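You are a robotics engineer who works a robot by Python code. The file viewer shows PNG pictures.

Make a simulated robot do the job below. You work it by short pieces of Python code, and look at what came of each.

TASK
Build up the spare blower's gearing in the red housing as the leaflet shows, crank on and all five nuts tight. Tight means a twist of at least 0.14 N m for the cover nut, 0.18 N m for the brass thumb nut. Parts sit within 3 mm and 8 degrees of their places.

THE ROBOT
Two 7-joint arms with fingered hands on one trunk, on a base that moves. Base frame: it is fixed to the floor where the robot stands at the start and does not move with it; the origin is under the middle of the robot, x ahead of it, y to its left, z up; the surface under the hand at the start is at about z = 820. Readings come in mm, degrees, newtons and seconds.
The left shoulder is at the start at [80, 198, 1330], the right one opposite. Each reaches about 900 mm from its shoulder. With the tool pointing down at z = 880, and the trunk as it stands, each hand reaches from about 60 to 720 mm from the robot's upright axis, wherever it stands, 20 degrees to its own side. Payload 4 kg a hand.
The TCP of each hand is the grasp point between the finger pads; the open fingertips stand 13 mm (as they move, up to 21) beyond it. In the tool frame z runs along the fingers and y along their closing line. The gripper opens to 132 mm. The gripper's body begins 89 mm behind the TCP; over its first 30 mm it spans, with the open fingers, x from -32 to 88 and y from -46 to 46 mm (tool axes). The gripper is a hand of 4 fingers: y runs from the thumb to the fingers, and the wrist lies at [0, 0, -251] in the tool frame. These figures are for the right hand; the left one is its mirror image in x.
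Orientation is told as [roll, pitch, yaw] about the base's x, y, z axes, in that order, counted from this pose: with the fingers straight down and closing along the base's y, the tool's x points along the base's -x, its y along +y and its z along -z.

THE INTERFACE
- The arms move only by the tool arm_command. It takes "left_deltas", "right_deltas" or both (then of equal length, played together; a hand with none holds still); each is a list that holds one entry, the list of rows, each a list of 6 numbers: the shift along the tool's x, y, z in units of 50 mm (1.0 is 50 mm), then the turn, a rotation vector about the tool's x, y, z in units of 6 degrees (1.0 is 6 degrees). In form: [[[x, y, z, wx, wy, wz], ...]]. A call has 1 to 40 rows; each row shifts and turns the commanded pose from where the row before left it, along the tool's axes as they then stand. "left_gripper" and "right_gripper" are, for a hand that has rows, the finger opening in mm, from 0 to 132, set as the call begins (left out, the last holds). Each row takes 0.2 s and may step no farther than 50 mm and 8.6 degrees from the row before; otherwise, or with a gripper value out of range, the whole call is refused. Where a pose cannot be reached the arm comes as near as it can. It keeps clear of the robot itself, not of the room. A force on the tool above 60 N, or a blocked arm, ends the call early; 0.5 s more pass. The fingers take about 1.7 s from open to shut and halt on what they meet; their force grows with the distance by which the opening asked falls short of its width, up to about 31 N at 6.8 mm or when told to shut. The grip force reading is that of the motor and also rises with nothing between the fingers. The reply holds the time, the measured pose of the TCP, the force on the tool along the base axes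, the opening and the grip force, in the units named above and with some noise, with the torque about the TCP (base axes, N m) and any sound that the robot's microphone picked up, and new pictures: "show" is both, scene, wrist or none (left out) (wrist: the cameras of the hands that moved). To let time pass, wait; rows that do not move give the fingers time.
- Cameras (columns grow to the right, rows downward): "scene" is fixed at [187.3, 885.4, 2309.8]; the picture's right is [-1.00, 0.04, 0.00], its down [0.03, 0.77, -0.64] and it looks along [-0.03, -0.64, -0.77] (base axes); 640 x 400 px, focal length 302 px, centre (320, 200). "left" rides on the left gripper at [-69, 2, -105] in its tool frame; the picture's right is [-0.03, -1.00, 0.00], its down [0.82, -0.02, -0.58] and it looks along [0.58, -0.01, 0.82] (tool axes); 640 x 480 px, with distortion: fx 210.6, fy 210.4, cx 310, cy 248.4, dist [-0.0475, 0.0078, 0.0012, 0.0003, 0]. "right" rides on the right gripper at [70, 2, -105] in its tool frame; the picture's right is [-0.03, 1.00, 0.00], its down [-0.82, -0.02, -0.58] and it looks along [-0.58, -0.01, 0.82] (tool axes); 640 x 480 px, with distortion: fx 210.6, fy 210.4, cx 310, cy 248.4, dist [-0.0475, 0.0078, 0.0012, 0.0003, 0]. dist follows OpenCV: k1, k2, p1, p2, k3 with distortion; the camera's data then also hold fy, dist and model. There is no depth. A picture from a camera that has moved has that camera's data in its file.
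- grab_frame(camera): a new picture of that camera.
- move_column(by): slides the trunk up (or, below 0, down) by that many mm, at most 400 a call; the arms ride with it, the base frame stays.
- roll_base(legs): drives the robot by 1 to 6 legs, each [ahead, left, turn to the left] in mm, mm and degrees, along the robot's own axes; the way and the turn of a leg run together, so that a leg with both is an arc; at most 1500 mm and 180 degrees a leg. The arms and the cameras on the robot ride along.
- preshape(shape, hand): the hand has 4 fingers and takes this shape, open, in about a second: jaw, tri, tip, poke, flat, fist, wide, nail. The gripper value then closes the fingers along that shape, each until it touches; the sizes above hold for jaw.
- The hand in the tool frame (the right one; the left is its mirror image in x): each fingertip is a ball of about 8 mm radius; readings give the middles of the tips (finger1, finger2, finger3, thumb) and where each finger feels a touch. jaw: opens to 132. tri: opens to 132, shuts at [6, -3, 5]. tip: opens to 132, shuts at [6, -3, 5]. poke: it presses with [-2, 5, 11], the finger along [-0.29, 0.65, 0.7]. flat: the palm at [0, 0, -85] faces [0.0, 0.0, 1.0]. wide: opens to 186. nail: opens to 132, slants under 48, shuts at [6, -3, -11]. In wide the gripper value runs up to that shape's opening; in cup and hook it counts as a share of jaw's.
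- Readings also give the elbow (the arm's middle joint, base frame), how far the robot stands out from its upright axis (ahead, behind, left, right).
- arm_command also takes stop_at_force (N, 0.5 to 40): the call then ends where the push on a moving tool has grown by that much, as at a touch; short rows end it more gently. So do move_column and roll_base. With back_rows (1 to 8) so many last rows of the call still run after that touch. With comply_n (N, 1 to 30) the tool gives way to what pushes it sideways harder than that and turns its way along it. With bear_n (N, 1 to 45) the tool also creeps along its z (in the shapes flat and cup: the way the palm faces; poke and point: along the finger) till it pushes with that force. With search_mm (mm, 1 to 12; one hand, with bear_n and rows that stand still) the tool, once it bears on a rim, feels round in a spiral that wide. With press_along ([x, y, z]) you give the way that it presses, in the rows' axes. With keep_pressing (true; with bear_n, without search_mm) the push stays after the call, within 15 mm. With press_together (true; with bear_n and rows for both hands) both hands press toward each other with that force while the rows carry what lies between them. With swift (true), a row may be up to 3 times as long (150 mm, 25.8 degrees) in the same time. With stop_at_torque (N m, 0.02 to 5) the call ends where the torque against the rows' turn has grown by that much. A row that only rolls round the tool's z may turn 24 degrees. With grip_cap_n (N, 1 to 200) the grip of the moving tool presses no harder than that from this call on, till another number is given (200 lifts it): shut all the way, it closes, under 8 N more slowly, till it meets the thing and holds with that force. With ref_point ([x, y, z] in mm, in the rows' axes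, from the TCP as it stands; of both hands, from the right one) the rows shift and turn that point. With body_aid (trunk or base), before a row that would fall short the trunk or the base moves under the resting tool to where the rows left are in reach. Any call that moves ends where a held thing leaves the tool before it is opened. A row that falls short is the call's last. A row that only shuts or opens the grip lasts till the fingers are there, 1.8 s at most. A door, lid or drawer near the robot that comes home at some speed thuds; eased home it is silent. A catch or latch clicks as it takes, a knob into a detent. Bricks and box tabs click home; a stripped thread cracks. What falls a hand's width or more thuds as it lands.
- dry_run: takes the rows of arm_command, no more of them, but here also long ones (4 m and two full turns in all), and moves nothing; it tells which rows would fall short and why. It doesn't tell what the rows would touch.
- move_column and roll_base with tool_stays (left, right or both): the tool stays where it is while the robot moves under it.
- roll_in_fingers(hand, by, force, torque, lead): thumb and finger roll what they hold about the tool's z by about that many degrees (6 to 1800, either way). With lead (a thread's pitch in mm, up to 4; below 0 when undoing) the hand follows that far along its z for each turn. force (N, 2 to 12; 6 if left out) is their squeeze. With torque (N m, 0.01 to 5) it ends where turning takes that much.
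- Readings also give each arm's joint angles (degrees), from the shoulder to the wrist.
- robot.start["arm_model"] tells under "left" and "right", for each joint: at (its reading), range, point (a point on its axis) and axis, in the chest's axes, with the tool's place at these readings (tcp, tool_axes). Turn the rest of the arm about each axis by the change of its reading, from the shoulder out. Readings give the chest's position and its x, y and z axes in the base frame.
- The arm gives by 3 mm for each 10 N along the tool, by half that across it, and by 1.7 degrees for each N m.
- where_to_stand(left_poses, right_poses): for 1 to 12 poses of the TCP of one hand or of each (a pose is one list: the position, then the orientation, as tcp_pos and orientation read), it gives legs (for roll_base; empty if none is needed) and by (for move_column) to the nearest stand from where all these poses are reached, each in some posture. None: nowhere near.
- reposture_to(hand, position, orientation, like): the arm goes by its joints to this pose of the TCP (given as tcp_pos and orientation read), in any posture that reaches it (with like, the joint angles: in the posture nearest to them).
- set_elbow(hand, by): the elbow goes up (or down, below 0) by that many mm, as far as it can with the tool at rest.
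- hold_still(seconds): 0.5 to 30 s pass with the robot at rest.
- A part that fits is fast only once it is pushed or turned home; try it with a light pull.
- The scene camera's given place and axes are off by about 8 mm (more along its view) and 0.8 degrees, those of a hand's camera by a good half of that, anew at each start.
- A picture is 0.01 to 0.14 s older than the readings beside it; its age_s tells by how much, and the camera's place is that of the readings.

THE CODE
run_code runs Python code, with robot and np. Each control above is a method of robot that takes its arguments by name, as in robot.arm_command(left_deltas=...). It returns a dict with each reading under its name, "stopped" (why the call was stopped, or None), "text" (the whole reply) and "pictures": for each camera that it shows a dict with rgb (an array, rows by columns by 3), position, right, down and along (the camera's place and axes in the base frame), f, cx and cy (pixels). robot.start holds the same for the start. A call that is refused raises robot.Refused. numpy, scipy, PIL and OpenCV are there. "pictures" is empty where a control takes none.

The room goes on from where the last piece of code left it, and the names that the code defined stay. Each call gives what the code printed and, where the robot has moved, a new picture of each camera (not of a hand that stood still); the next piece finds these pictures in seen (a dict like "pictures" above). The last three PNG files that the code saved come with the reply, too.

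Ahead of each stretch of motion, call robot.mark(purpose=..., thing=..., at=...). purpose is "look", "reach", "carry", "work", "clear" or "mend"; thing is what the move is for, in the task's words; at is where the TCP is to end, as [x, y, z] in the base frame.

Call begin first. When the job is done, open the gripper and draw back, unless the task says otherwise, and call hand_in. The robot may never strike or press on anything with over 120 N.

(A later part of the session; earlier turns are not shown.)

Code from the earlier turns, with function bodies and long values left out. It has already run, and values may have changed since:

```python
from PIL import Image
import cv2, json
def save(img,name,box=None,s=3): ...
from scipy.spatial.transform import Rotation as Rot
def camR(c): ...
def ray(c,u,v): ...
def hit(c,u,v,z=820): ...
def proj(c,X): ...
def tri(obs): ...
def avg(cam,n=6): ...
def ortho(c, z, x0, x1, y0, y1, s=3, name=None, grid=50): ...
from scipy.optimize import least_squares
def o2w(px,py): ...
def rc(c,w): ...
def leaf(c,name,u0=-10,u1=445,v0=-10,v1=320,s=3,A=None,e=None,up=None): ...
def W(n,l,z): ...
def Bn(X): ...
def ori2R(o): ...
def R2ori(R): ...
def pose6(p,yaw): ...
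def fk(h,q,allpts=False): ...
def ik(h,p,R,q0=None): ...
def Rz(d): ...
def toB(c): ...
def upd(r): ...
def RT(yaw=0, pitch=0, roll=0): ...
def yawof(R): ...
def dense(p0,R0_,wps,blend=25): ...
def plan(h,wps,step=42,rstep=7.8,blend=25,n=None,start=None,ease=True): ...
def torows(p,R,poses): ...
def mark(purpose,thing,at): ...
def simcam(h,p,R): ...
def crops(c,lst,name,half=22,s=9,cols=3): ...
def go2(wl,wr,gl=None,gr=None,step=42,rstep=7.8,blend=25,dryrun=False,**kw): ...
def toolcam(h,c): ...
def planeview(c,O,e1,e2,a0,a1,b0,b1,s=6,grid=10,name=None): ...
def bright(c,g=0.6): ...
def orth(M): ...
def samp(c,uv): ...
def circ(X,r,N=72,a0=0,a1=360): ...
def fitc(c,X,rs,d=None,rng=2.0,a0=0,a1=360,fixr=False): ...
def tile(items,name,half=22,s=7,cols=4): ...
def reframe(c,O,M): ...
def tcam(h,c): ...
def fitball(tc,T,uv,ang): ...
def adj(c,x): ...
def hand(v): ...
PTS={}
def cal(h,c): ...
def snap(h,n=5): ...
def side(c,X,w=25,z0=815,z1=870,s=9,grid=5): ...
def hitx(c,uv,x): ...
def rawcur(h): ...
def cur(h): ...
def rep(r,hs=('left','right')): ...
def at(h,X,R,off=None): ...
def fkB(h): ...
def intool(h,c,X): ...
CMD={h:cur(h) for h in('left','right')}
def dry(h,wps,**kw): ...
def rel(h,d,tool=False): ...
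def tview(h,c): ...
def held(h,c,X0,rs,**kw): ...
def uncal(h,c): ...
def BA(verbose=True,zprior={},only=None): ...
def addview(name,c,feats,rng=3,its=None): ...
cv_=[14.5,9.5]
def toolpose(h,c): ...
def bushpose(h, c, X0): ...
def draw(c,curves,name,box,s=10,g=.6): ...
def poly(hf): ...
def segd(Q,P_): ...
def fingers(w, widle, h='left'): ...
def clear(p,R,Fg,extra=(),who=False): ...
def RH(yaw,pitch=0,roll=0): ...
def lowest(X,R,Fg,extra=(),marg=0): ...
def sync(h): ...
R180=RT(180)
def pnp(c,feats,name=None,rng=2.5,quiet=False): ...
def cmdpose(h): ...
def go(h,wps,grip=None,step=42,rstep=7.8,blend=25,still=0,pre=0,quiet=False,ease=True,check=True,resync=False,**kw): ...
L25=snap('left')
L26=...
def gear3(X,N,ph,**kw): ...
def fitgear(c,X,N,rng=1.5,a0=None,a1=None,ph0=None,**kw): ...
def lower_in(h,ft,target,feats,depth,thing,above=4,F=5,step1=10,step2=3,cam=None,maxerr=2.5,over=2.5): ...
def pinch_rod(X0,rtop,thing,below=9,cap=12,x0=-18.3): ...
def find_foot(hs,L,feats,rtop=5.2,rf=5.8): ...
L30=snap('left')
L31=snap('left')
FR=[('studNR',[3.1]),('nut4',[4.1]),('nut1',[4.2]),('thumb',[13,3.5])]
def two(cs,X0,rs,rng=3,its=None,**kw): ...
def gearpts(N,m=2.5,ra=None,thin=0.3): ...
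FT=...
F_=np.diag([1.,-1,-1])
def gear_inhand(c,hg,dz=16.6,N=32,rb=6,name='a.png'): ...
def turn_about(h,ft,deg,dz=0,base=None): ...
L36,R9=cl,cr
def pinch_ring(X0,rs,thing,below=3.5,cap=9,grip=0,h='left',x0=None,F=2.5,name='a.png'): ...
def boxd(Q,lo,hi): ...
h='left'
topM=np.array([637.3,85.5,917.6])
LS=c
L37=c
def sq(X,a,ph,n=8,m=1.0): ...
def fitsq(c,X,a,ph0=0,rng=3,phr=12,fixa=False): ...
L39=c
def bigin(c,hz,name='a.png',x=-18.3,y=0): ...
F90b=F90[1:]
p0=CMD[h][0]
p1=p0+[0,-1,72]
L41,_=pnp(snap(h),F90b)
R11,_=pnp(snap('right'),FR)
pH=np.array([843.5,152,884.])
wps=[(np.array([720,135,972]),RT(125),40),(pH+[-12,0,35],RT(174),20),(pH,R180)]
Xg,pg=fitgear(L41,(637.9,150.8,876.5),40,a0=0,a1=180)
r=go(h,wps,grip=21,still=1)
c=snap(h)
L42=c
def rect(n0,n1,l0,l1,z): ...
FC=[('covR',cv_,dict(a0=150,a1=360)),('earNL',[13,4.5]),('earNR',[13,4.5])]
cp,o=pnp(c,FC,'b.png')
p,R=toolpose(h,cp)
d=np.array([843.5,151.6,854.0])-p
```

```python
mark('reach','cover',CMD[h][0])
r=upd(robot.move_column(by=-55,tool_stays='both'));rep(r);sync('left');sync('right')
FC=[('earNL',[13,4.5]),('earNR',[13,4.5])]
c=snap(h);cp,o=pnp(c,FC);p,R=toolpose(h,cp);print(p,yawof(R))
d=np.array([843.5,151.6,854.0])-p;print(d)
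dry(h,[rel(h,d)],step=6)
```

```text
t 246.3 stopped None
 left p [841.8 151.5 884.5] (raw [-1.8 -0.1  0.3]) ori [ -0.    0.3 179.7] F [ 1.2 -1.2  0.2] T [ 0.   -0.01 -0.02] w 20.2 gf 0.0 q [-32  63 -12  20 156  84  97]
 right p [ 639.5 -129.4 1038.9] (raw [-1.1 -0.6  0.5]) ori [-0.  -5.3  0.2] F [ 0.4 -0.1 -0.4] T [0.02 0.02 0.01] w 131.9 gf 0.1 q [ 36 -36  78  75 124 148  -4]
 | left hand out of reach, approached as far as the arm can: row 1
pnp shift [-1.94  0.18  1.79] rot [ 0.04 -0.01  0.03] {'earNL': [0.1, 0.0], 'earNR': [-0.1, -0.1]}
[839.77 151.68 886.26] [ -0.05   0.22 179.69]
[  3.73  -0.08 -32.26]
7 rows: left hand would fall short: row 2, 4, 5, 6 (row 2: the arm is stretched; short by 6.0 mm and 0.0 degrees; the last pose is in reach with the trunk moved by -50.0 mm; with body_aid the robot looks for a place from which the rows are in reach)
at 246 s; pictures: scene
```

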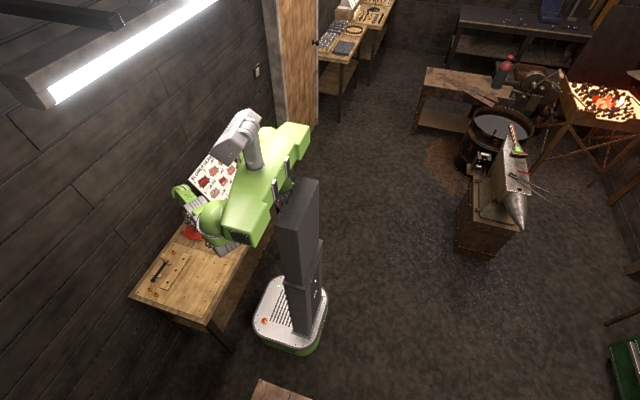

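```python
w=rel(h,(2,0,-19));mark('reach','cover',w[0])
r=go(h,[w],step=6,check=False,body_aid='trunk',resync=True)
print([l for l in r['text'].split('\n') if l.startswith(('trunk','chest p'))])
c=snap(h);cp,o=pnp(c,FC);p,R=toolpose(h,cp);print(p,yawof(R))
d=np.array([843.5,151.6,854.0])-p;print(d)
dry(h,[rel(h,d)],step=6)
```

```text
t 250.2 stopped None
 left p [842.1 151.8 864.9] (raw [ 0.1 -0.7  2.3]) ori [ -0.2   0.2 179.7] F [-0.1  0.4  0.7] T [ 0.05  0.02 -0.04] w 20.2 gf 0.1 q [-32  51  -5  45 144 110  86]
 | moved under the tool (ahead, left, up): [0.0, 0.0, -80.0]
  cmd [842.9 151.5 865.7]
['trunk travel left (down, up): [-751.0, 89.0]', 'chest position: [339.6, 153.1, 1344.6]']
pnp shift [-0.54 -0.1   2.75] rot [-0.01 -0.   -0.02] {'earNL': [0.1, 0.0], 'earNR': [-0.1, 0.1]}
[841.57 151.7  867.69] [ -0.23   0.19 179.7 ]
[  1.93  -0.1  -13.69]
4 rows: every row is in reach
at 250 s; pictures: scene, right, left
```

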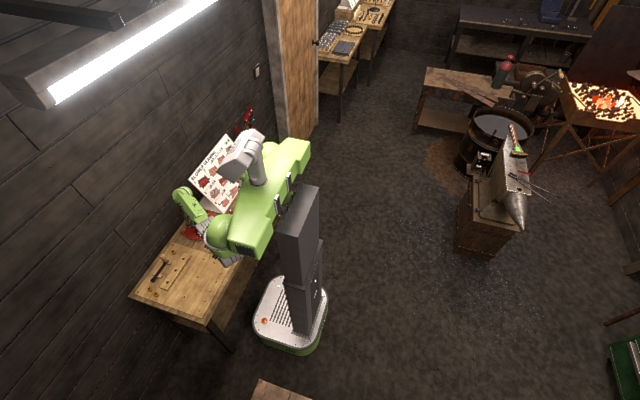

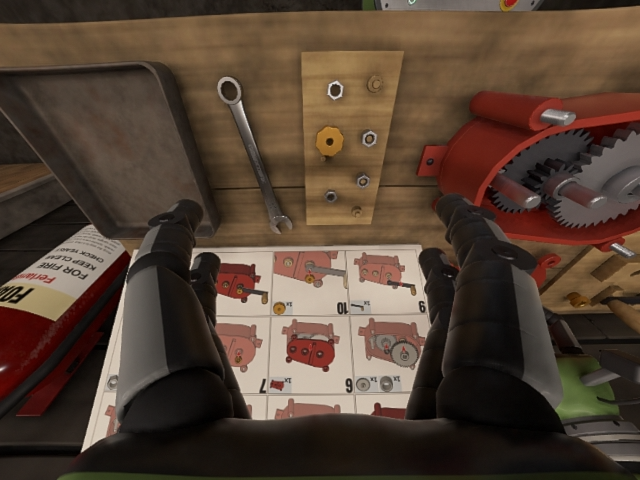

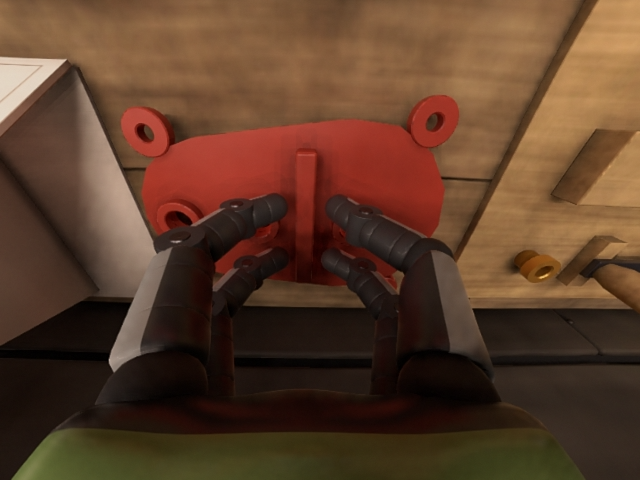

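```python
sync('right');R12=snap('right');print(cur('right')[0])
w=rel(h,d+[0,0,.5]);mark('reach','cover',w[0])
r=go(h,[rel(h,(d[0],d[1],-4)),w],step=4,blend=2,stop_at_force=3)
c=snap(h);cp,o=pnp(c,FC);p,R=toolpose(h,cp);print(p,yawof(R))
r=go(h,[],grip=0,still=4,grip_cap_n=200);print(r[h+'_fingertips'])
c=snap(h);cp,o=pnp(c,FC);p,R=toolpose(h,cp);print(p,yawof(R));L43=cp
COV={k:R.T@(PTS[k]-p) for k in ('covL','covM','covR','earNL','earNR','earFR')};print(COV)
```

```text
[ 638.34 -129.32  960.57]
t 252.0 stopped stopped in row 5 (left hand): the force on the tool changed by as much as was asked; the commanded pose now lies on the row's line, as far along as the tool got
 left p [843.6 151.4 855. ] (raw [ 1.5 -0.   0.7]) ori [ -0.1   0.1 179.6] F [-1.9  2.   0.8] T [-0.03  0.02 -0.02] w 20.0 gf 0.2 q [-32  53  -7  41 146 106  88]
 | left_touch: [[-13.1, 24.2, 7.0], -, -, -]
 | stopped in row 5 (left hand): the force on the tool changed by as much as was asked; the commanded pose now lies on the row's line, as far along as the tool got
  cmd [844.1 151.4 852.9]
pnp shift [-0.47 -0.3   1.11] rot [ 0.01 -0.03  0.02] {'earNL': [0.1, 0.1], 'earNR': [-0.1, -0.0]}
[843.1  151.06 856.09] [ -0.07   0.06 179.61]
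t 253.5 stopped None
 left p [844.9 152.  854.2] (raw [ 0.5 -1.4 -0.2]) ori [  0.    0.1 179.7] F [ 2.3 -3.   0.6] T [-0.05  0.06 -0.04] w 8.1 gf 31.0 q [-32  53  -7  41 146 106  88]
 | left_mean force: [0.1, -0.76, 0.67]
 | left_touch: [[-18.0, 6.0, 5.5], [18.3, 6.0, 4.5], [17.9, -5.8, 4.2], [-18.5, -5.4, 3.4]]
 | right_mean force: [-0.12, 0.07, -0.09]
  cmd [844.3 151.4 855.3]
[[-18.2, 10.0, 4.4], [17.8, 10.4, 5.5], [18.1, -10.4, 5.2], [-18.6, -11.1, 3.0]]
pnp shift [-1.27 -0.82  0.92] rot [ 0.03 -0.06  0.03] {'earNL': [0.0, 0.1], 'earNR': [-0.1, -0.2]}
[843.58 151.   855.09] [  0.04   0.06 179.67]
{'covL': array([  0.45, -33.33,   7.98]), 'covM': array([ 0.13, 32.06,  7.84]), 'covR': array([ 0.21, 84.99,  7.97]), 'earNL': array([-64.73, -70.38,  12.94]), 'earNR': array([-54.95,  91.05,  13.02]), 'earFR': array([53.71, 91.04, 13.2 ])}
at 254 s; pictures: scene, left
```

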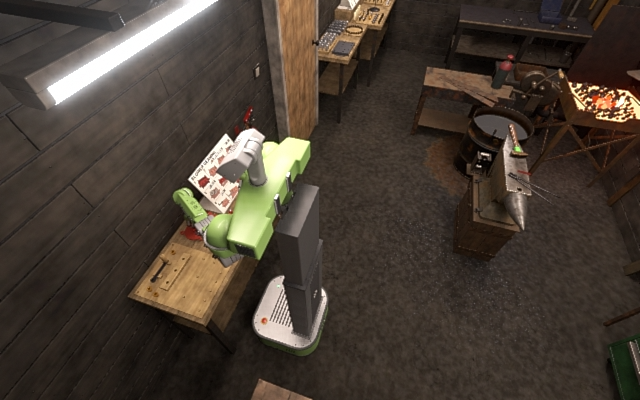

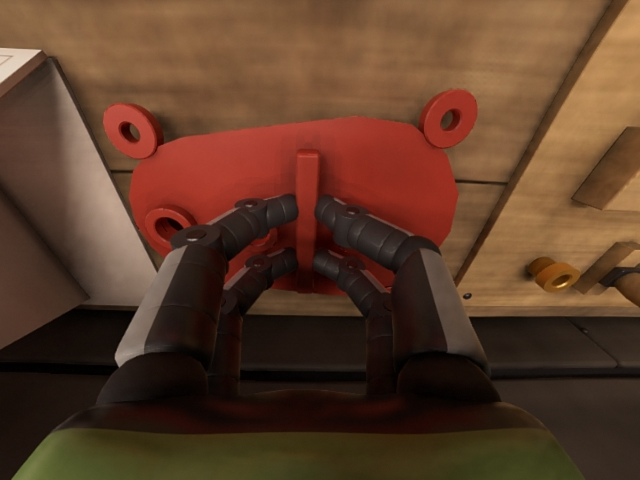

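```python
def cover_in(c,x0=None,name='b.png',keys=('earNL','earNR')):
    # pose change of the cover in the tool frame: [dx,dy,dz, rx,ry,rz]
    cc=reframe(tview(h,c),np.zeros(3),F_);x=np.zeros(6) if x0 is None else np.array(x0,float)
    P_=lambda x,k:Rot.from_rotvec(x[3:],degrees=True).apply(COV[k]-[0,0,5])+[0,0,5]+x[:3]
    obs={};its=[]
    for k in keys:
        X,rr=fitc(cc,F_@P_(x,k),[13,4.5],rng=3);obs[k]=proj(cc,X)[0];its.append((cc,X,rr,k));print(k,(F_@X-COV[k]).round(2),rr.round(2))
    f=lambda x:np.concatenate([(proj(cc,F_@P_(x,k))[0]-obs[k])/.3 for k in keys]+[x[:3]/[.5,.5,1],x[3:]/[3,.5,1]])
    x=least_squares(f,x).x;print('cover in hand',x.round(2))
    if name: tile(its,name,half=20,s=6,cols=len(its))
    return x,{k:P_(x,k) for k in COV}
w=rel(h,(0,0,18));mark('carry','cover',w[0])
r=go(h,[w],step=6,still=3)
c=snap(h);xc,CV=cover_in(c)
```

```text
t 255.0 stopped None
 left p [845.3 152.1 872.4] (raw [-0.8 -1.   0.4]) ori [ -0.2   0.  179.6] F [  0.1  -0.1 -10.8] T [ 0.08  0.01 -0.03] w 8.1 gf 30.5 q [-32  51  -4  46 143 112  85]
 | left_mean force: [-0.07, -0.13, -11.46]
 | left_touch: [[-18.0, 5.9, 5.4], [17.5, 6.7, 5.3], [17.5, -6.0, 4.5], [-18.8, -6.3, 3.7]]
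 | right_mean force: [-0.24, 0.23, -0.13]
  cmd [844.3 151.4 873.3]
earNL [-0.1  -1.03  0.  ] [13.31  4.66]
earNR [ 0.12 -2.29  0.  ] [12.72  4.47]
cover in hand [ 0.1  -0.03  0.23  1.66  0.07 -0.21]
at 255 s; pictures: scene, left, b.png
```

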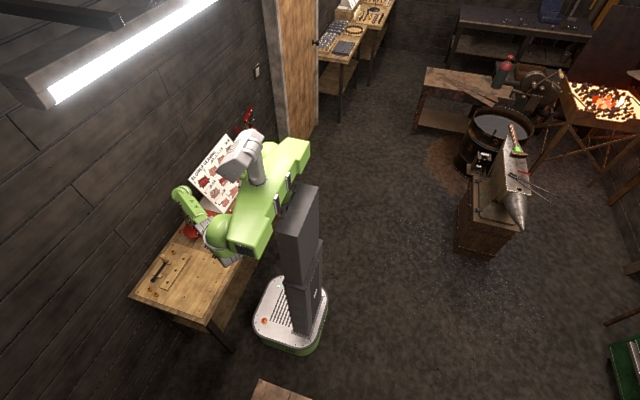

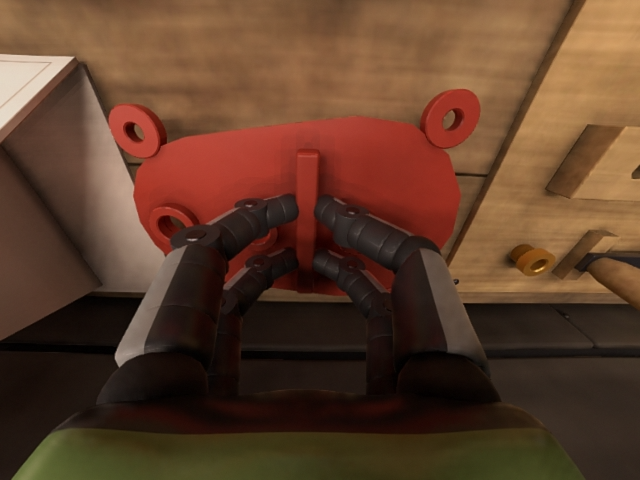

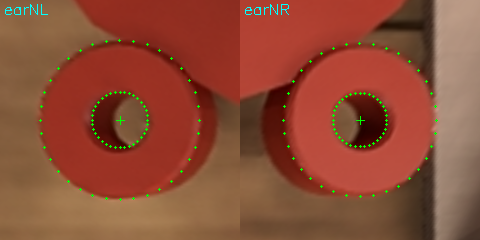

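```python
r=upd(robot.hold_still(seconds=1.5));rep(r,(h,))
c=snap(h);xc,CV=cover_in(c,xc)
pT=np.array([638.6,117.8,972.])
wps=[(np.array([835,150,930.]),R180,30),(np.array([790,140,975.]),R180,30),(pT,R180)]
dry(h,wps,step=30)
```

```text
t 256.5 stopped None
 left p [845.3 151.9 872.4] (raw [-0.8 -0.9  0.5]) ori [ -0.2   0.1 179.6] F [ -1.   -0.2 -11.5] T [ 0.06 -0.04  0.03] w 8.1 gf 30.9 q [-32  51  -4  45 143 112  85]
 | left_mean force: [-0.07, -0.03, -11.69]
 | left_touch: [[-17.7, 6.3, 5.7], [18.0, 5.9, 5.1], [18.2, -6.5, 5.3], [-19.4, -6.2, 4.5]]
 | right_mean force: [-0.1, 0.01, -0.23]
earNL [-0.16  0.03 -1.73] [13.1   4.58]
earNR [ 0.45 -0.08  2.94] [13.03  4.58]
cover in hand [ 0.1  -0.03  0.23  1.64  0.07 -0.21]
10 rows: every row is in reach
at 257 s; pictures: scene, b.png
```

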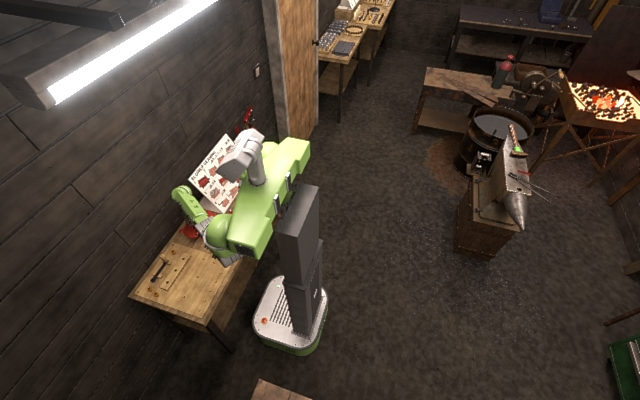

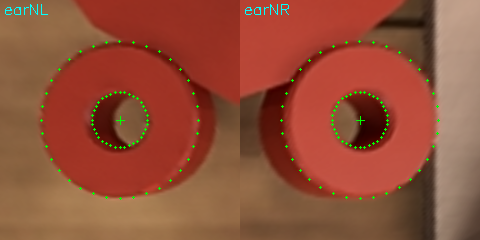

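```python
pairs=[('earNL','studNL'),('earNR','studNR'),('earFR','studFR'),('covL','seatL'),('covM','seatM'),('covR','seatR')]
def cover_target(CV,zear):
    # tool pose that puts the cover level, ears over the studs, ear tops at height zear
    A=np.array([CV[a] for a,b in pairs]);B=np.array([np.append(PTS[b][:2],zear+PTS[a][2]-841.6) for a,b in pairs])
    rot,_=Rot.align_vectors(B-B.mean(0),A-A.mean(0));R=rot.as_matrix();p=B.mean(0)-R@A.mean(0)
    return p,R,(A@R.T+p-B)
pT,RTc,res=cover_target(CV,962);print(pT,yawof(RTc),res.round(1))
mark('carry','cover',pT)
wps=[(np.array([838,151,935.]),R180,30),(np.array([790,142,982.]),RTc,30),(pT+[25,3,4],RTc,15),(pT,RTc)]
r=go(h,wps,step=26,still=2)
c=snap(h);xc,CV=cover_in(c,xc);L44=c
```

```text
[638.15 117.71 975.75] [  1.65   0.07 179.48] [[-0.8  0.1 -0. ]
 [-0.8 -0.4 -0.1]
 [-0.4 -0.2  0.1]
 [ 0.9  0.4  0. ]
 [ 0.1  0.4  0. ]
 [ 0.9 -0.3 -0. ]]
t 259.5 stopped None
 left p [638.  117.8 973.8] (raw [-0.1 -1.  -1.6]) ori [  1.4   0.4 179.8] F [ -0.1  -0.  -11.2] T [ 0.05 -0.01  0.  ] w 8.0 gf 30.8 q [-49   1  52  66 106 165  64]
 | left_mean force: [-0.41, 0.2, -11.57]
 | left_touch: [[-18.3, 5.6, 5.2], [17.7, 5.8, 5.0], [18.1, -6.2, 4.3], [-18.6, -5.4, 3.3]]
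 | right_mean force: [0.03, 0.18, 0.06]
  cmd [638.2 117.7 975.8]
earNL [-0.27 -0.04 -1.7 ] [13.2   4.72]
earNR [ 0.5  -1.08  2.91] [12.88  4.49]
cover in hand [ 0.1  -0.01  0.58  2.22  0.17 -0.33]
at 260 s; pictures: scene, left, b.png
```

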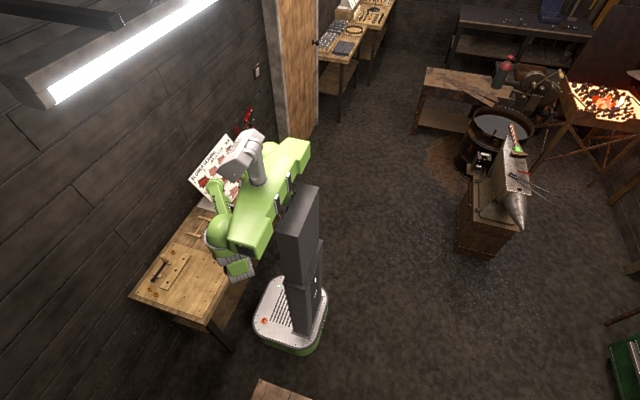

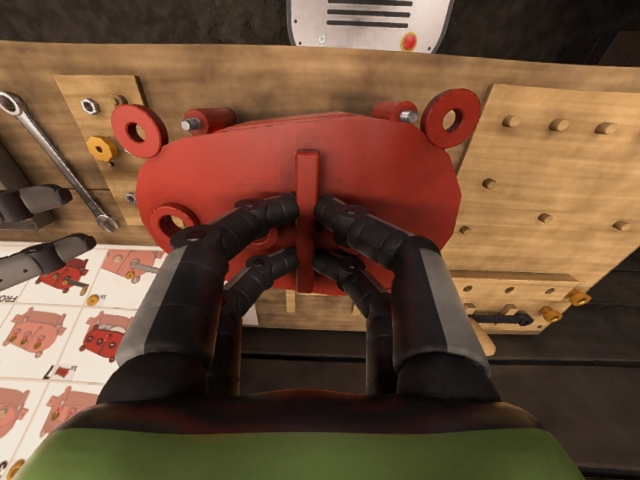

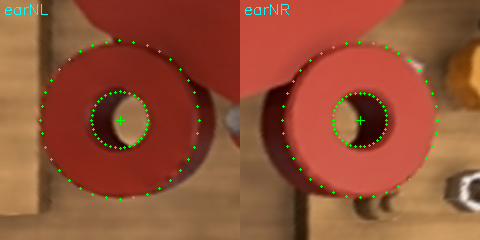

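```python
print(FT,FR)
F180=[f for f in FT if f[0] in('studNL','studNR','nut1','thumb')]
cp,o=pnp(c,F180,'a.png');p,R=toolpose(h,cp);print(p,yawof(R))
for a,b in pairs: print(a,(p+R@CV[a]-PTS[b]).round(2))
cr=snap('right');crr,_=pnp(cr,FR)
draw(crr,[circ(p+R@CV['earNR'],4.5),circ(p+R@CV['earNR'],13),circ(p+R@CV['earFR'],13),circ(PTS['studNR'],3.1),circ(PTS['studFR'],3.1)],'c.png',(440,40,640,300),4,.8);
```

```text
[('studNR', [3.1]), ('studNL', [3.1]), ('nut4', [4.1]), ('nut1', [4.2]), ('thumb', [13, 3.5]), ('spB', [12.4, 8.7])] [('studNR', [3.1]), ('nut4', [4.1]), ('nut1', [4.2]), ('thumb', [13, 3.5])]
pnp shift [-0.55 -0.58  0.4 ] rot [ 0.03 -0.05 -0.03] {'studNR': [-0.0, 0.1], 'studNL': [-0.0, -0.1], 'nut1': [0.0, -0.1], 'thumb': [-0.1, 0.0]}
[637.39 117.12 974.13] [  1.45   0.36 179.79]
earNL [-1.97 -0.86 50.62]
earNR [-0.8  -1.29 48.35]
earFR [-0.37 -0.29 48.35]
covL [ -0.01  -0.21 111.74]
covM [ -0.33  -0.18 111.13]
covR [  0.8   -0.81 110.16]
pnp shift [ 0.32  0.49 -0.33] rot [-0.03  0.02 -0.  ] {'studNR': [-0.0, -0.1], 'nut4': [-0.0, -0.0], 'nut1': [0.0, 0.1], 'thumb': [0.1, -0.0]}
at 260 s; pictures: a.png, c.png
```

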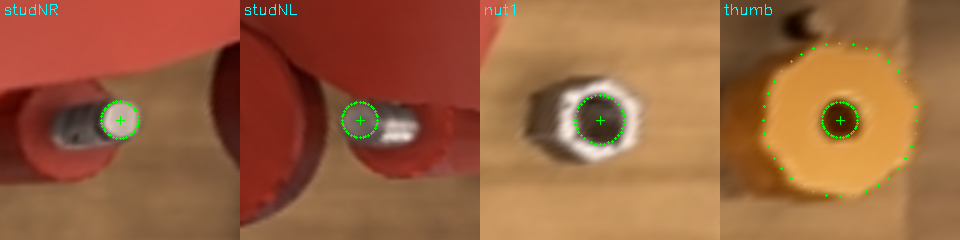

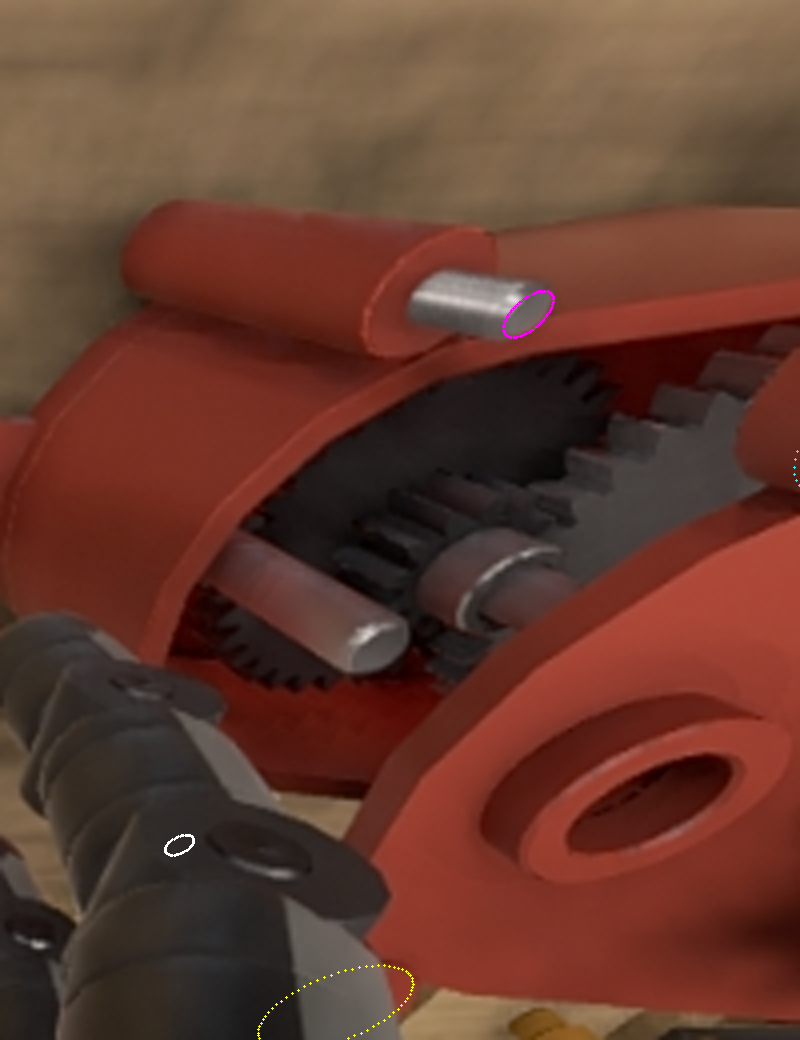

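```python
pairs=[('earNL','studNL'),('earNR','studNR'),('earFR','studFR')]
def corr(pt,Rt,p,R):
    pc,Rc=CMD[h];return (pc+(pt-p),orth(Rt@R.T@Rc))
pt,Rt,res=cover_target(CV,924.5);print(pt,yawof(Rt),res.round(2))
w=corr(pt,Rt,p,R);mark('carry','cover',w[0])
r=go(h,[(w[0]+[0,0,24],w[1],4),w],step=6,stop_at_force=4)
c=snap(h);xc,CV=cover_in(c,xc)
cp,o=pnp(c,F180,'a.png');p,R=toolpose(h,cp);print(p,yawof(R))
for a,b in pairs: print(a,(p+R@CV[a]-PTS[b]).round(2))
cr=snap('right');crr,_=pnp(cr,FR)
draw(crr,[circ(p+R@CV['earNR'],4.5),circ(p+R@CV['earNR'],13),circ(p+R@CV['covR'],9.5),circ(PTS['studNR'],3.1),circ(PTS['studFR'],3.1)],'c.png',(440,40,640,300),4,.8);
```

```text
[638.85 117.95 938.57] [  2.25  -0.1  179.34] [[-0.07  0.3  -0.  ]
 [-0.18 -0.22  0.  ]
 [ 0.25 -0.08 -0.  ]]
t 261.4 stopped None
 left p [639.6 118.5 938.9] (raw [-0.7 -0.5 -0.1]) ori [  2.3  -0.1 179.4] F [ -1.4  -0.7 -11.8] T [ 0.07 -0.01  0.  ] w 8.0 gf 30.7 q [-48   0  49  67 119 151  76]
 | left_touch: [[-18.1, 6.0, 3.9], [17.9, 5.8, 4.0], [18.6, -6.3, 4.3], [-18.0, -6.3, 4.3]]
  cmd [639.6 118.5 940.2]
earNL [ 0.04 -0.   -1.95] [12.94  4.68]
earNR [ 0.54 -0.31  4.26] [13.01  4.58]
cover in hand [ 0.23 -0.01  0.64  2.23  0.2  -0.18]
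pnp shift [ 0.06 -0.    2.72] rot [-0.07  0.03  0.41] {'studNR': [-1.0, -3.2], 'studNL': [0.3, 1.5], 'nut1': [0.2, 0.2], 'thumb': [-0.0, -0.1]}
[639.73 118.63 941.65] [  2.09  -0.07 179.1 ]
earNL [ 1.43  1.44 17.74]
earNR [ 0.23  0.86 17.17]
earFR [ 0.65  0.28 16.43]
pnp shift [0.42 0.28 2.22] rot [0.07 0.02 0.2 ] {'studNR': [0.3, 0.8], 'nut4': [0.2, -0.7], 'nut1': [-0.5, 0.2], 'thumb': [-0.1, -0.5]}
at 261 s; pictures: scene, left, b.png, a.png, c.png
```

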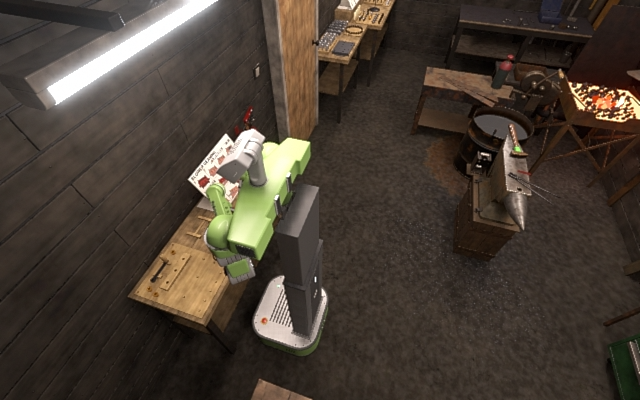

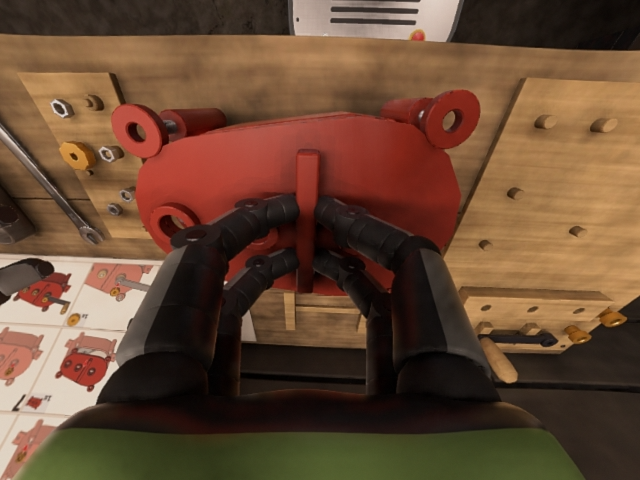

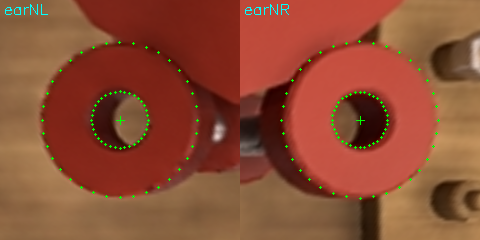

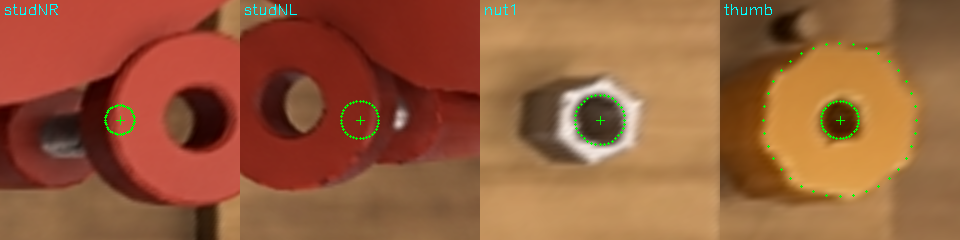

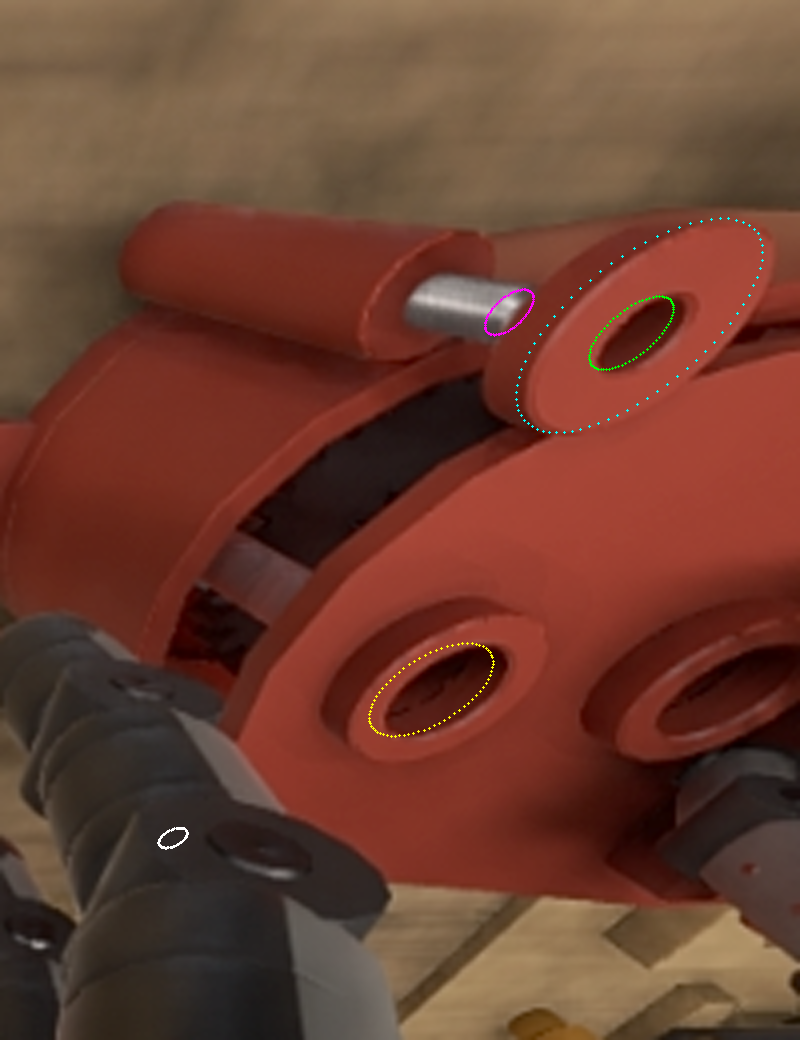

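```python
c44,_=pnp(L44,F180,quiet=True)
its=[]
for k,uv in (('peg1',(511,121)),('peg2',(561,124)),('peg3',(608,128)),('peg4',(489,183))):
    X=hit(c44,*uv,z=838);X,rr=fitc(c44,X,[5],rng=3);PTS[k]=X;its.append((c44,X,rr,k));print(k,X,rr)
FP=[('nut1',[4.2]),('thumb',[13,3.5]),('peg1',[5.5]),('peg2',[6]),('peg4',[4.5])]
tile(its,'b.png',half=16,s=7)
cp,o=pnp(c,FP,'a.png');p,R=toolpose(h,cp);print(p,yawof(R))
for a,b in pairs: print(a,(p+R@CV[a]-PTS[b]).round(2))
crr,_=pnp(cr,FR[1:])
ends=lambda k:np.vstack([circ(PTS[k]*[1,1,0]+[0,0,z],4,36) for z in (893,909.5)])
draw(crr,[circ(p+R@CV['earNR'],4.5),circ(p+R@CV['earNR'],13),circ(p+R@CV['covR'],9.5),ends('studNR'),circ(PTS['studFR'],3.1)],'c.png',(500,60,640,250),6,.8);
```

```text
peg1 [574.2 313.1 838. ] [4.91]
peg2 [574.41 372.76 838.  ] [4.86]
peg3 [574.83 418.17 838.  ] [5.52]
peg4 [636.62 322.59 838.  ] [4.92]
pnp shift [-0.64 -0.04  0.66] rot [-0.   -0.04  0.02] {'nut1': [0.2, 0.0], 'thumb': [-0.3, -0.1], 'peg1': [0.2, 0.2], 'peg2': [-0.2, -0.4], 'peg4': [0.1, 0.2]}
[638.92 118.4  939.53] [  2.37  -0.13 179.37]
earNL [ 0.27  0.84 15.36]
earNR [-0.15  0.3  15.56]
earFR [ 0.27  0.24 14.7 ]
pnp shift [ 0.33  0.58 -0.1 ] rot [-0.02  0.04  0.  ] {'nut4': [0.1, -0.0], 'nut1': [-0.1, 0.1], 'thumb': [0.0, -0.1]}
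at 261 s; pictures: b.png, a.png, c.png
```

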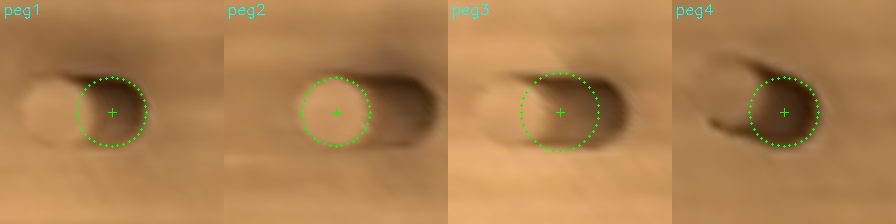

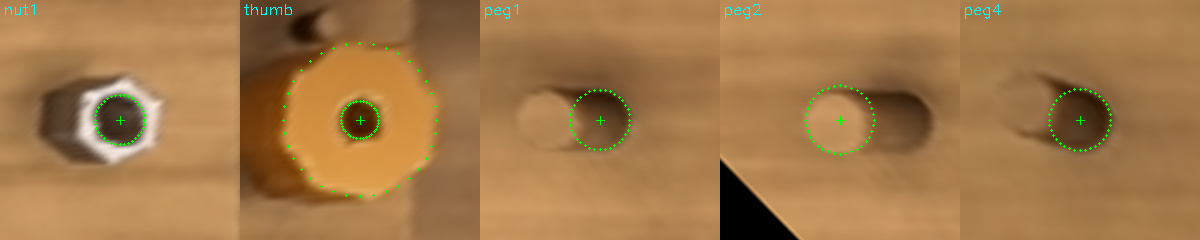

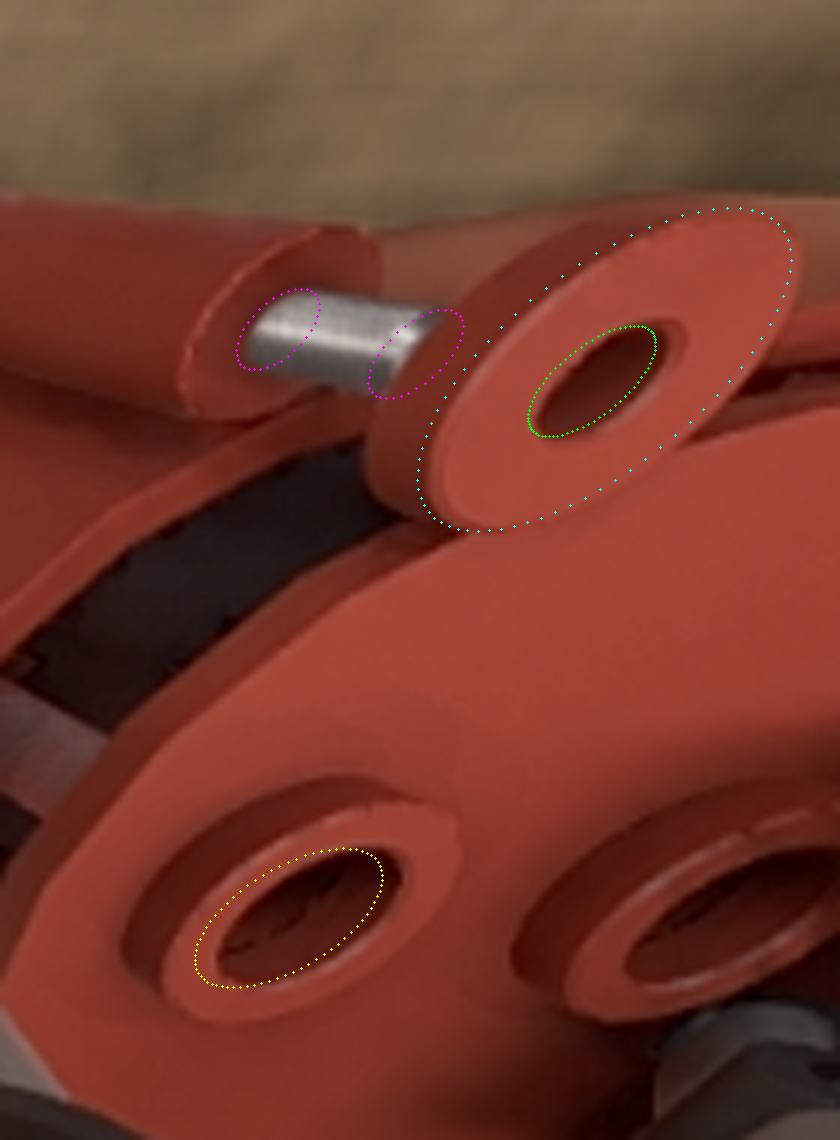

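```python
w1=rel(h,(-.1,-.8,-4));w2=rel(h,(-.1,-.8,-27));mark('work','cover',w2[0])
r=go(h,[(w1[0],w1[1],.5),w2],step=3,stop_at_force=5,ease=False)
c=snap(h);xc,CV=cover_in(c,xc)
cp,o=pnp(c,FP);p,R=toolpose(h,cp);print(p,yawof(R))
for a,b in pairs: print(a,(p+R@CV[a]-PTS[b]).round(2))
cr=snap('right');crr,_=pnp(cr,FR[1:])
draw(crr,[circ(p+R@CV['earNR'],4.5),circ(p+R@CV['earNR'],13),circ(p+R@CV['covR'],9.5),ends('studNR'),circ(PTS['studFR'],3.1)],'c.png',(470,60,640,250),6,.8);
```

```text
t 263.7 stopped None
 left p [638.2 117.5 913.3] (raw [ 0.7 -0.1  0.7]) ori [  2.5  -0.  179.3] F [ 0.1  1.  -7.4] T [ 0.11  0.06 -0.01] w 8.1 gf 31.0 q [-48   2  42  70 124 145  80]
 | left_touch: [[-17.5, 6.1, 4.5], [18.0, 5.8, 3.9], [17.7, -6.2, 5.1], [-17.9, -5.8, 4.3]]
  cmd [639.5 117.7 913.2]
earNL [ 0.   -0.58 -1.87] [13.18  4.72]
earNR [ 1.11 -0.52  4.36] [12.82  4.61]
cover in hand [ 0.46 -0.07  0.27  2.79  0.14 -0.42]
pnp shift [0.37 0.09 1.31] rot [-0.02  0.04  0.05] {'nut1': [0.1, 0.2], 'thumb': [-0.2, -0.2], 'peg1': [0.2, -0.1], 'peg4': [-0.2, 0.2]}
[638.62 117.69 914.65] [  2.41   0.01 179.31]
earNL [ 0.    0.07 -8.61]
earNR [ 0.07 -0.44 -9.85]
earFR [  0.5   -0.17 -10.56]
pnp shift [ 1.08 -1.11 -0.  ] rot [-0.06 -0.04 -0.03] {'nut4': [0.0, 0.0], 'nut1': [-0.2, 0.1], 'thumb': [0.0, -0.0]}
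at 264 s; pictures: scene, left, b.png, c.png
```

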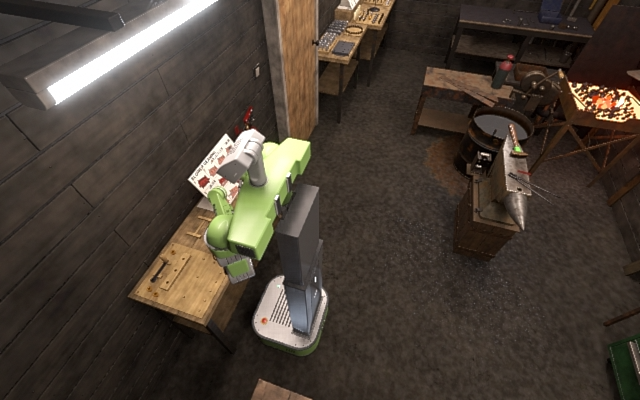

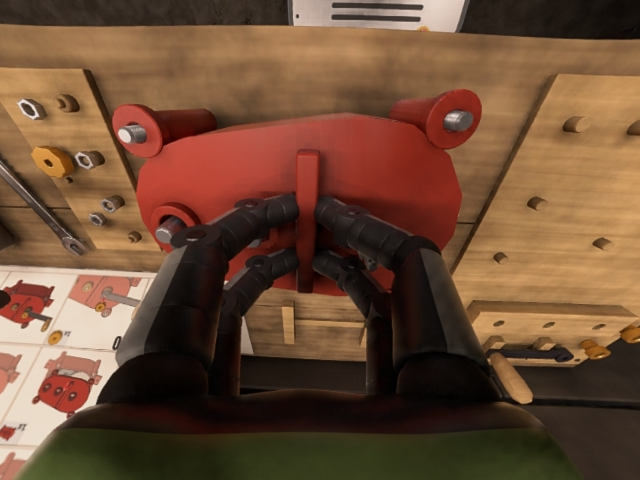

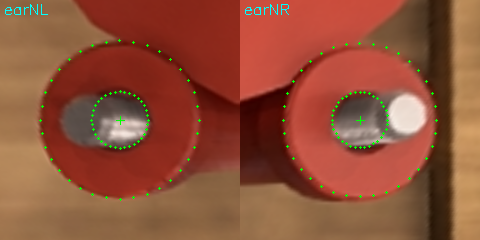

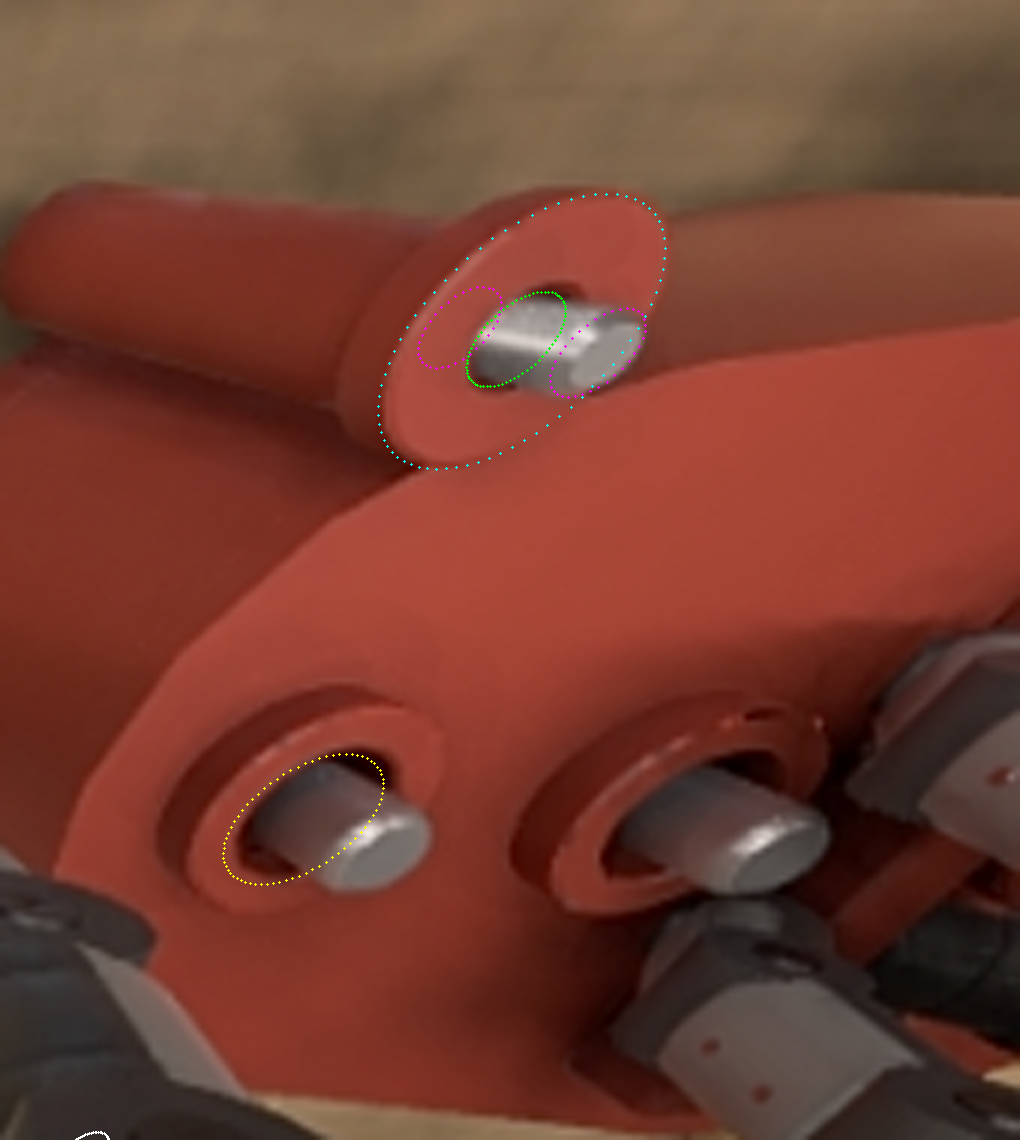

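```python
w=rel(h,(0,0,-3));mark('work','cover',w[0])
r=go(h,[w],step=1.5,still=2,ease=False)
allL={k:globals()[k] for k in globals() if k[0]=='L' and k[1:].isdigit() and isinstance(globals()[k],dict)}
for nm,X0 in (('D',(871,340,849)),('E',(826,585,849)),('F',(878,572,849)),('crank',(868,460,860))):
    print(nm,[(k,int(np.linalg.norm(cc['position']-X0))) for k,cc in allL.items() if (lambda u:10<u[0]<630 and 10<u[1]<380)(proj(cc,X0)[0]) and (X0-cc['position'])@cc['along']>0 and np.linalg.norm(cc['position']-X0)<300])
ims=[planeview(bright(cc,.8),(850,460,849),(0,-1,0),(-1,0,0),-160,160,-80,80,2.4,grid=20) for cc in (L39,L31,L30,L26)]
Image.fromarray(np.vstack([np.hstack(ims[:2]),np.hstack(ims[2:])])).save('a.png')
```

```text
t 264.6 stopped None
 left p [639.6 116.5 913.1] (raw [-0.7  0.5  1.1]) ori [  2.4   0.2 179.3] F [0.  0.  3.5] T [ 0.16 -0.14  0.01] w 7.0 gf 31.4 q [-48   2  42  70 124 145  81]
 | left_mean force: [0.77, -0.64, 1.99]
 | left_touch: [[-18.7, 5.0, 3.9], [17.5, 5.5, 5.7], [18.5, -7.1, 9.8], [-17.7, -7.2, 3.1]]
 | right_mean force: [0.25, 0.4, -0.13]
  cmd [639.5 117.7 910.2]
D [('L25', 228), ('L26', 211), ('L27', 279), ('L30', 297), ('L31', 265), ('L34', 294), ('L42', 254), ('L43', 239)]
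E [('L11', 270), ('L12', 261), ('L13', 256), ('L14', 262), ('L25', 298), ('L26', 285), ('L30', 242), ('L31', 197), ('L33', 297), ('L34', 285), ('L35', 291), ('L39', 196)]
F [('L26', 294), ('L30', 259), ('L31', 218), ('L39', 237)]
crank [('L25', 234), ('L26', 218), ('L27', 281), ('L30', 240), ('L31', 200), ('L33', 287), ('L35', 280), ('L39', 260)]
at 265 s; pictures: scene, a.png
```

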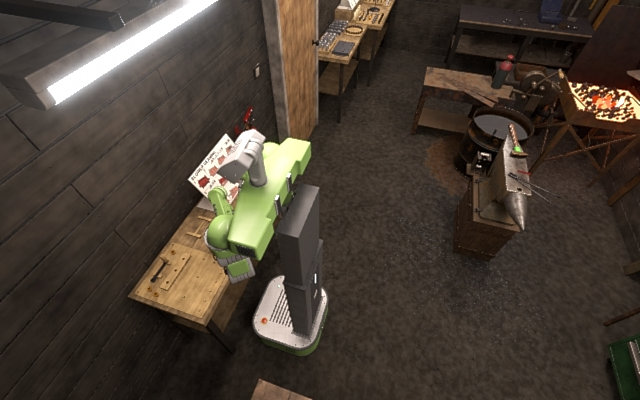

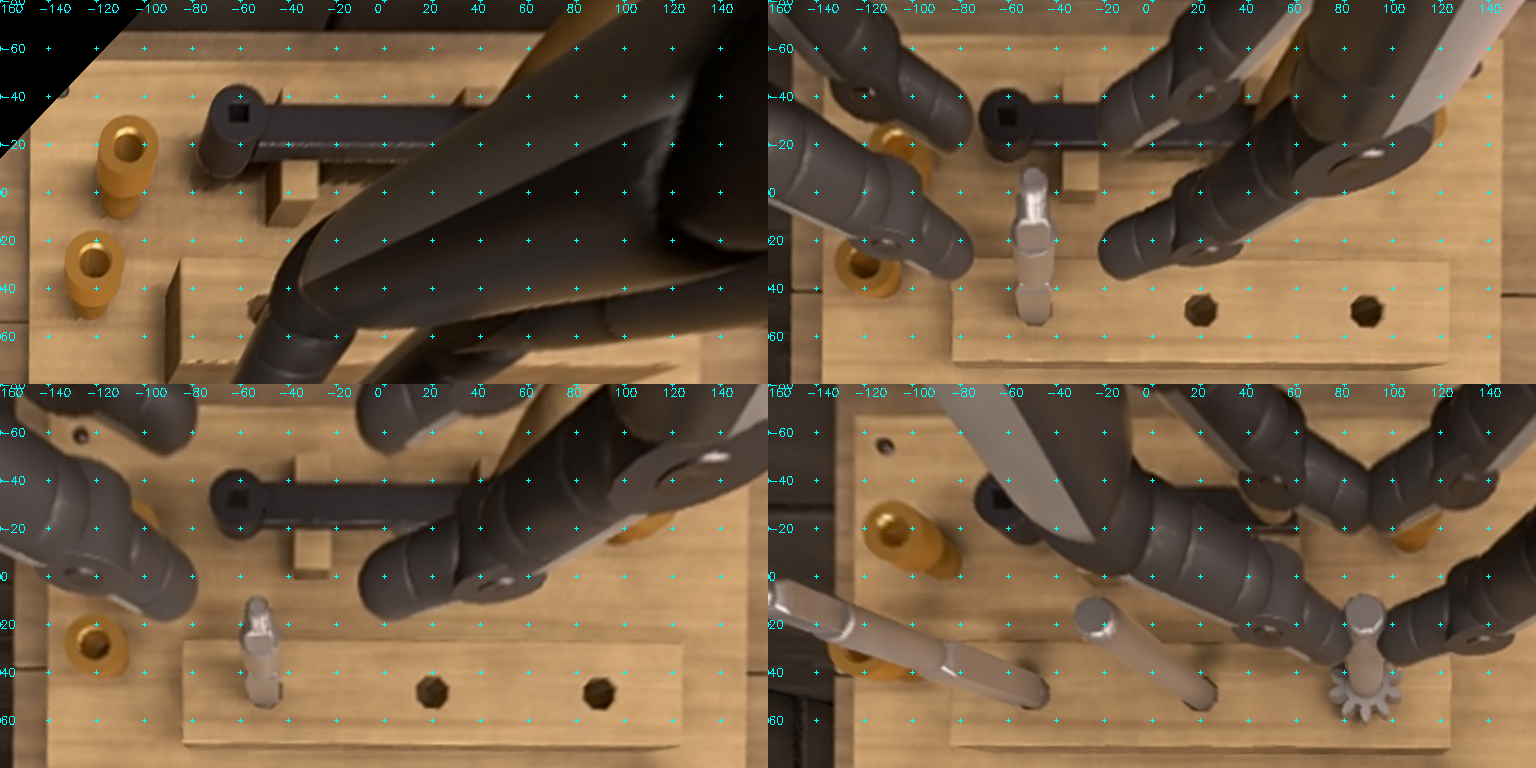

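```python
its=[]
bE=two([L39,L30],(821,581,849),[12.5,6.9],its=its);print('E',bE)
bF=two([L39,L26],(870,567,849),[12.5,6.9],its=its);print('F',bF)
bD=two([L42,L37 if False else L43,LS if False else L36],(871,340,849),[12.5,6.9],rng=6,its=its);print('D',bD)
tile(its,'a.png',half=22,s=5,cols=4)
print([(k,proj(cc,(872,400,900))[0].round()) for k,cc in allL.items() if (lambda u:10<u[0]<630 and 10<u[1]<380)(proj(cc,(872,400,900))[0]) and np.linalg.norm(cc['position']-(872,400,900))<400])
ims=[]
for cc in (L39,L42,L44,L25):
    u=proj(cc,(875,420,870))[0].astype(int);x0_=int(np.clip(u[0]-100,0,440));y0_=int(np.clip(u[1]-90,0,300))
    ims.append(cv2.resize(bright(cc,.7)['rgb'][y0_:y0_+180,x0_:x0_+200],None,fx=3.5,fy=3.5,interpolation=cv2.INTER_CUBIC));print(x0_,y0_)
Image.fromarray(np.vstack([np.hstack(ims[:2]),np.hstack(ims[2:])])).save('b.png')
```

```text
E (array([821.89, 580.73, 848.98]), [array([ 0.7, -0.3]), array([-0.2, -0.2])])
F (array([868.13, 566.57, 850.2 ]), [array([0.1, 0. ]), array([ 0., -0.])])
D (array([897.17, 377.02, 837.41]), [array([11.2,  9.5]), array([ 8.4, 11.5]), array([ 1833.2, -2111. ])])
[('L25', array([340., 272.])), ('L26', array([342., 290.])), ('L27', array([334., 236.])), ('L30', array([198., 251.])), ('L31', array([166., 287.])), ('L39', array([499., 369.]))]
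391 238
440 181
381 239
255 164
at 265 s; pictures: a.png, b.png
```

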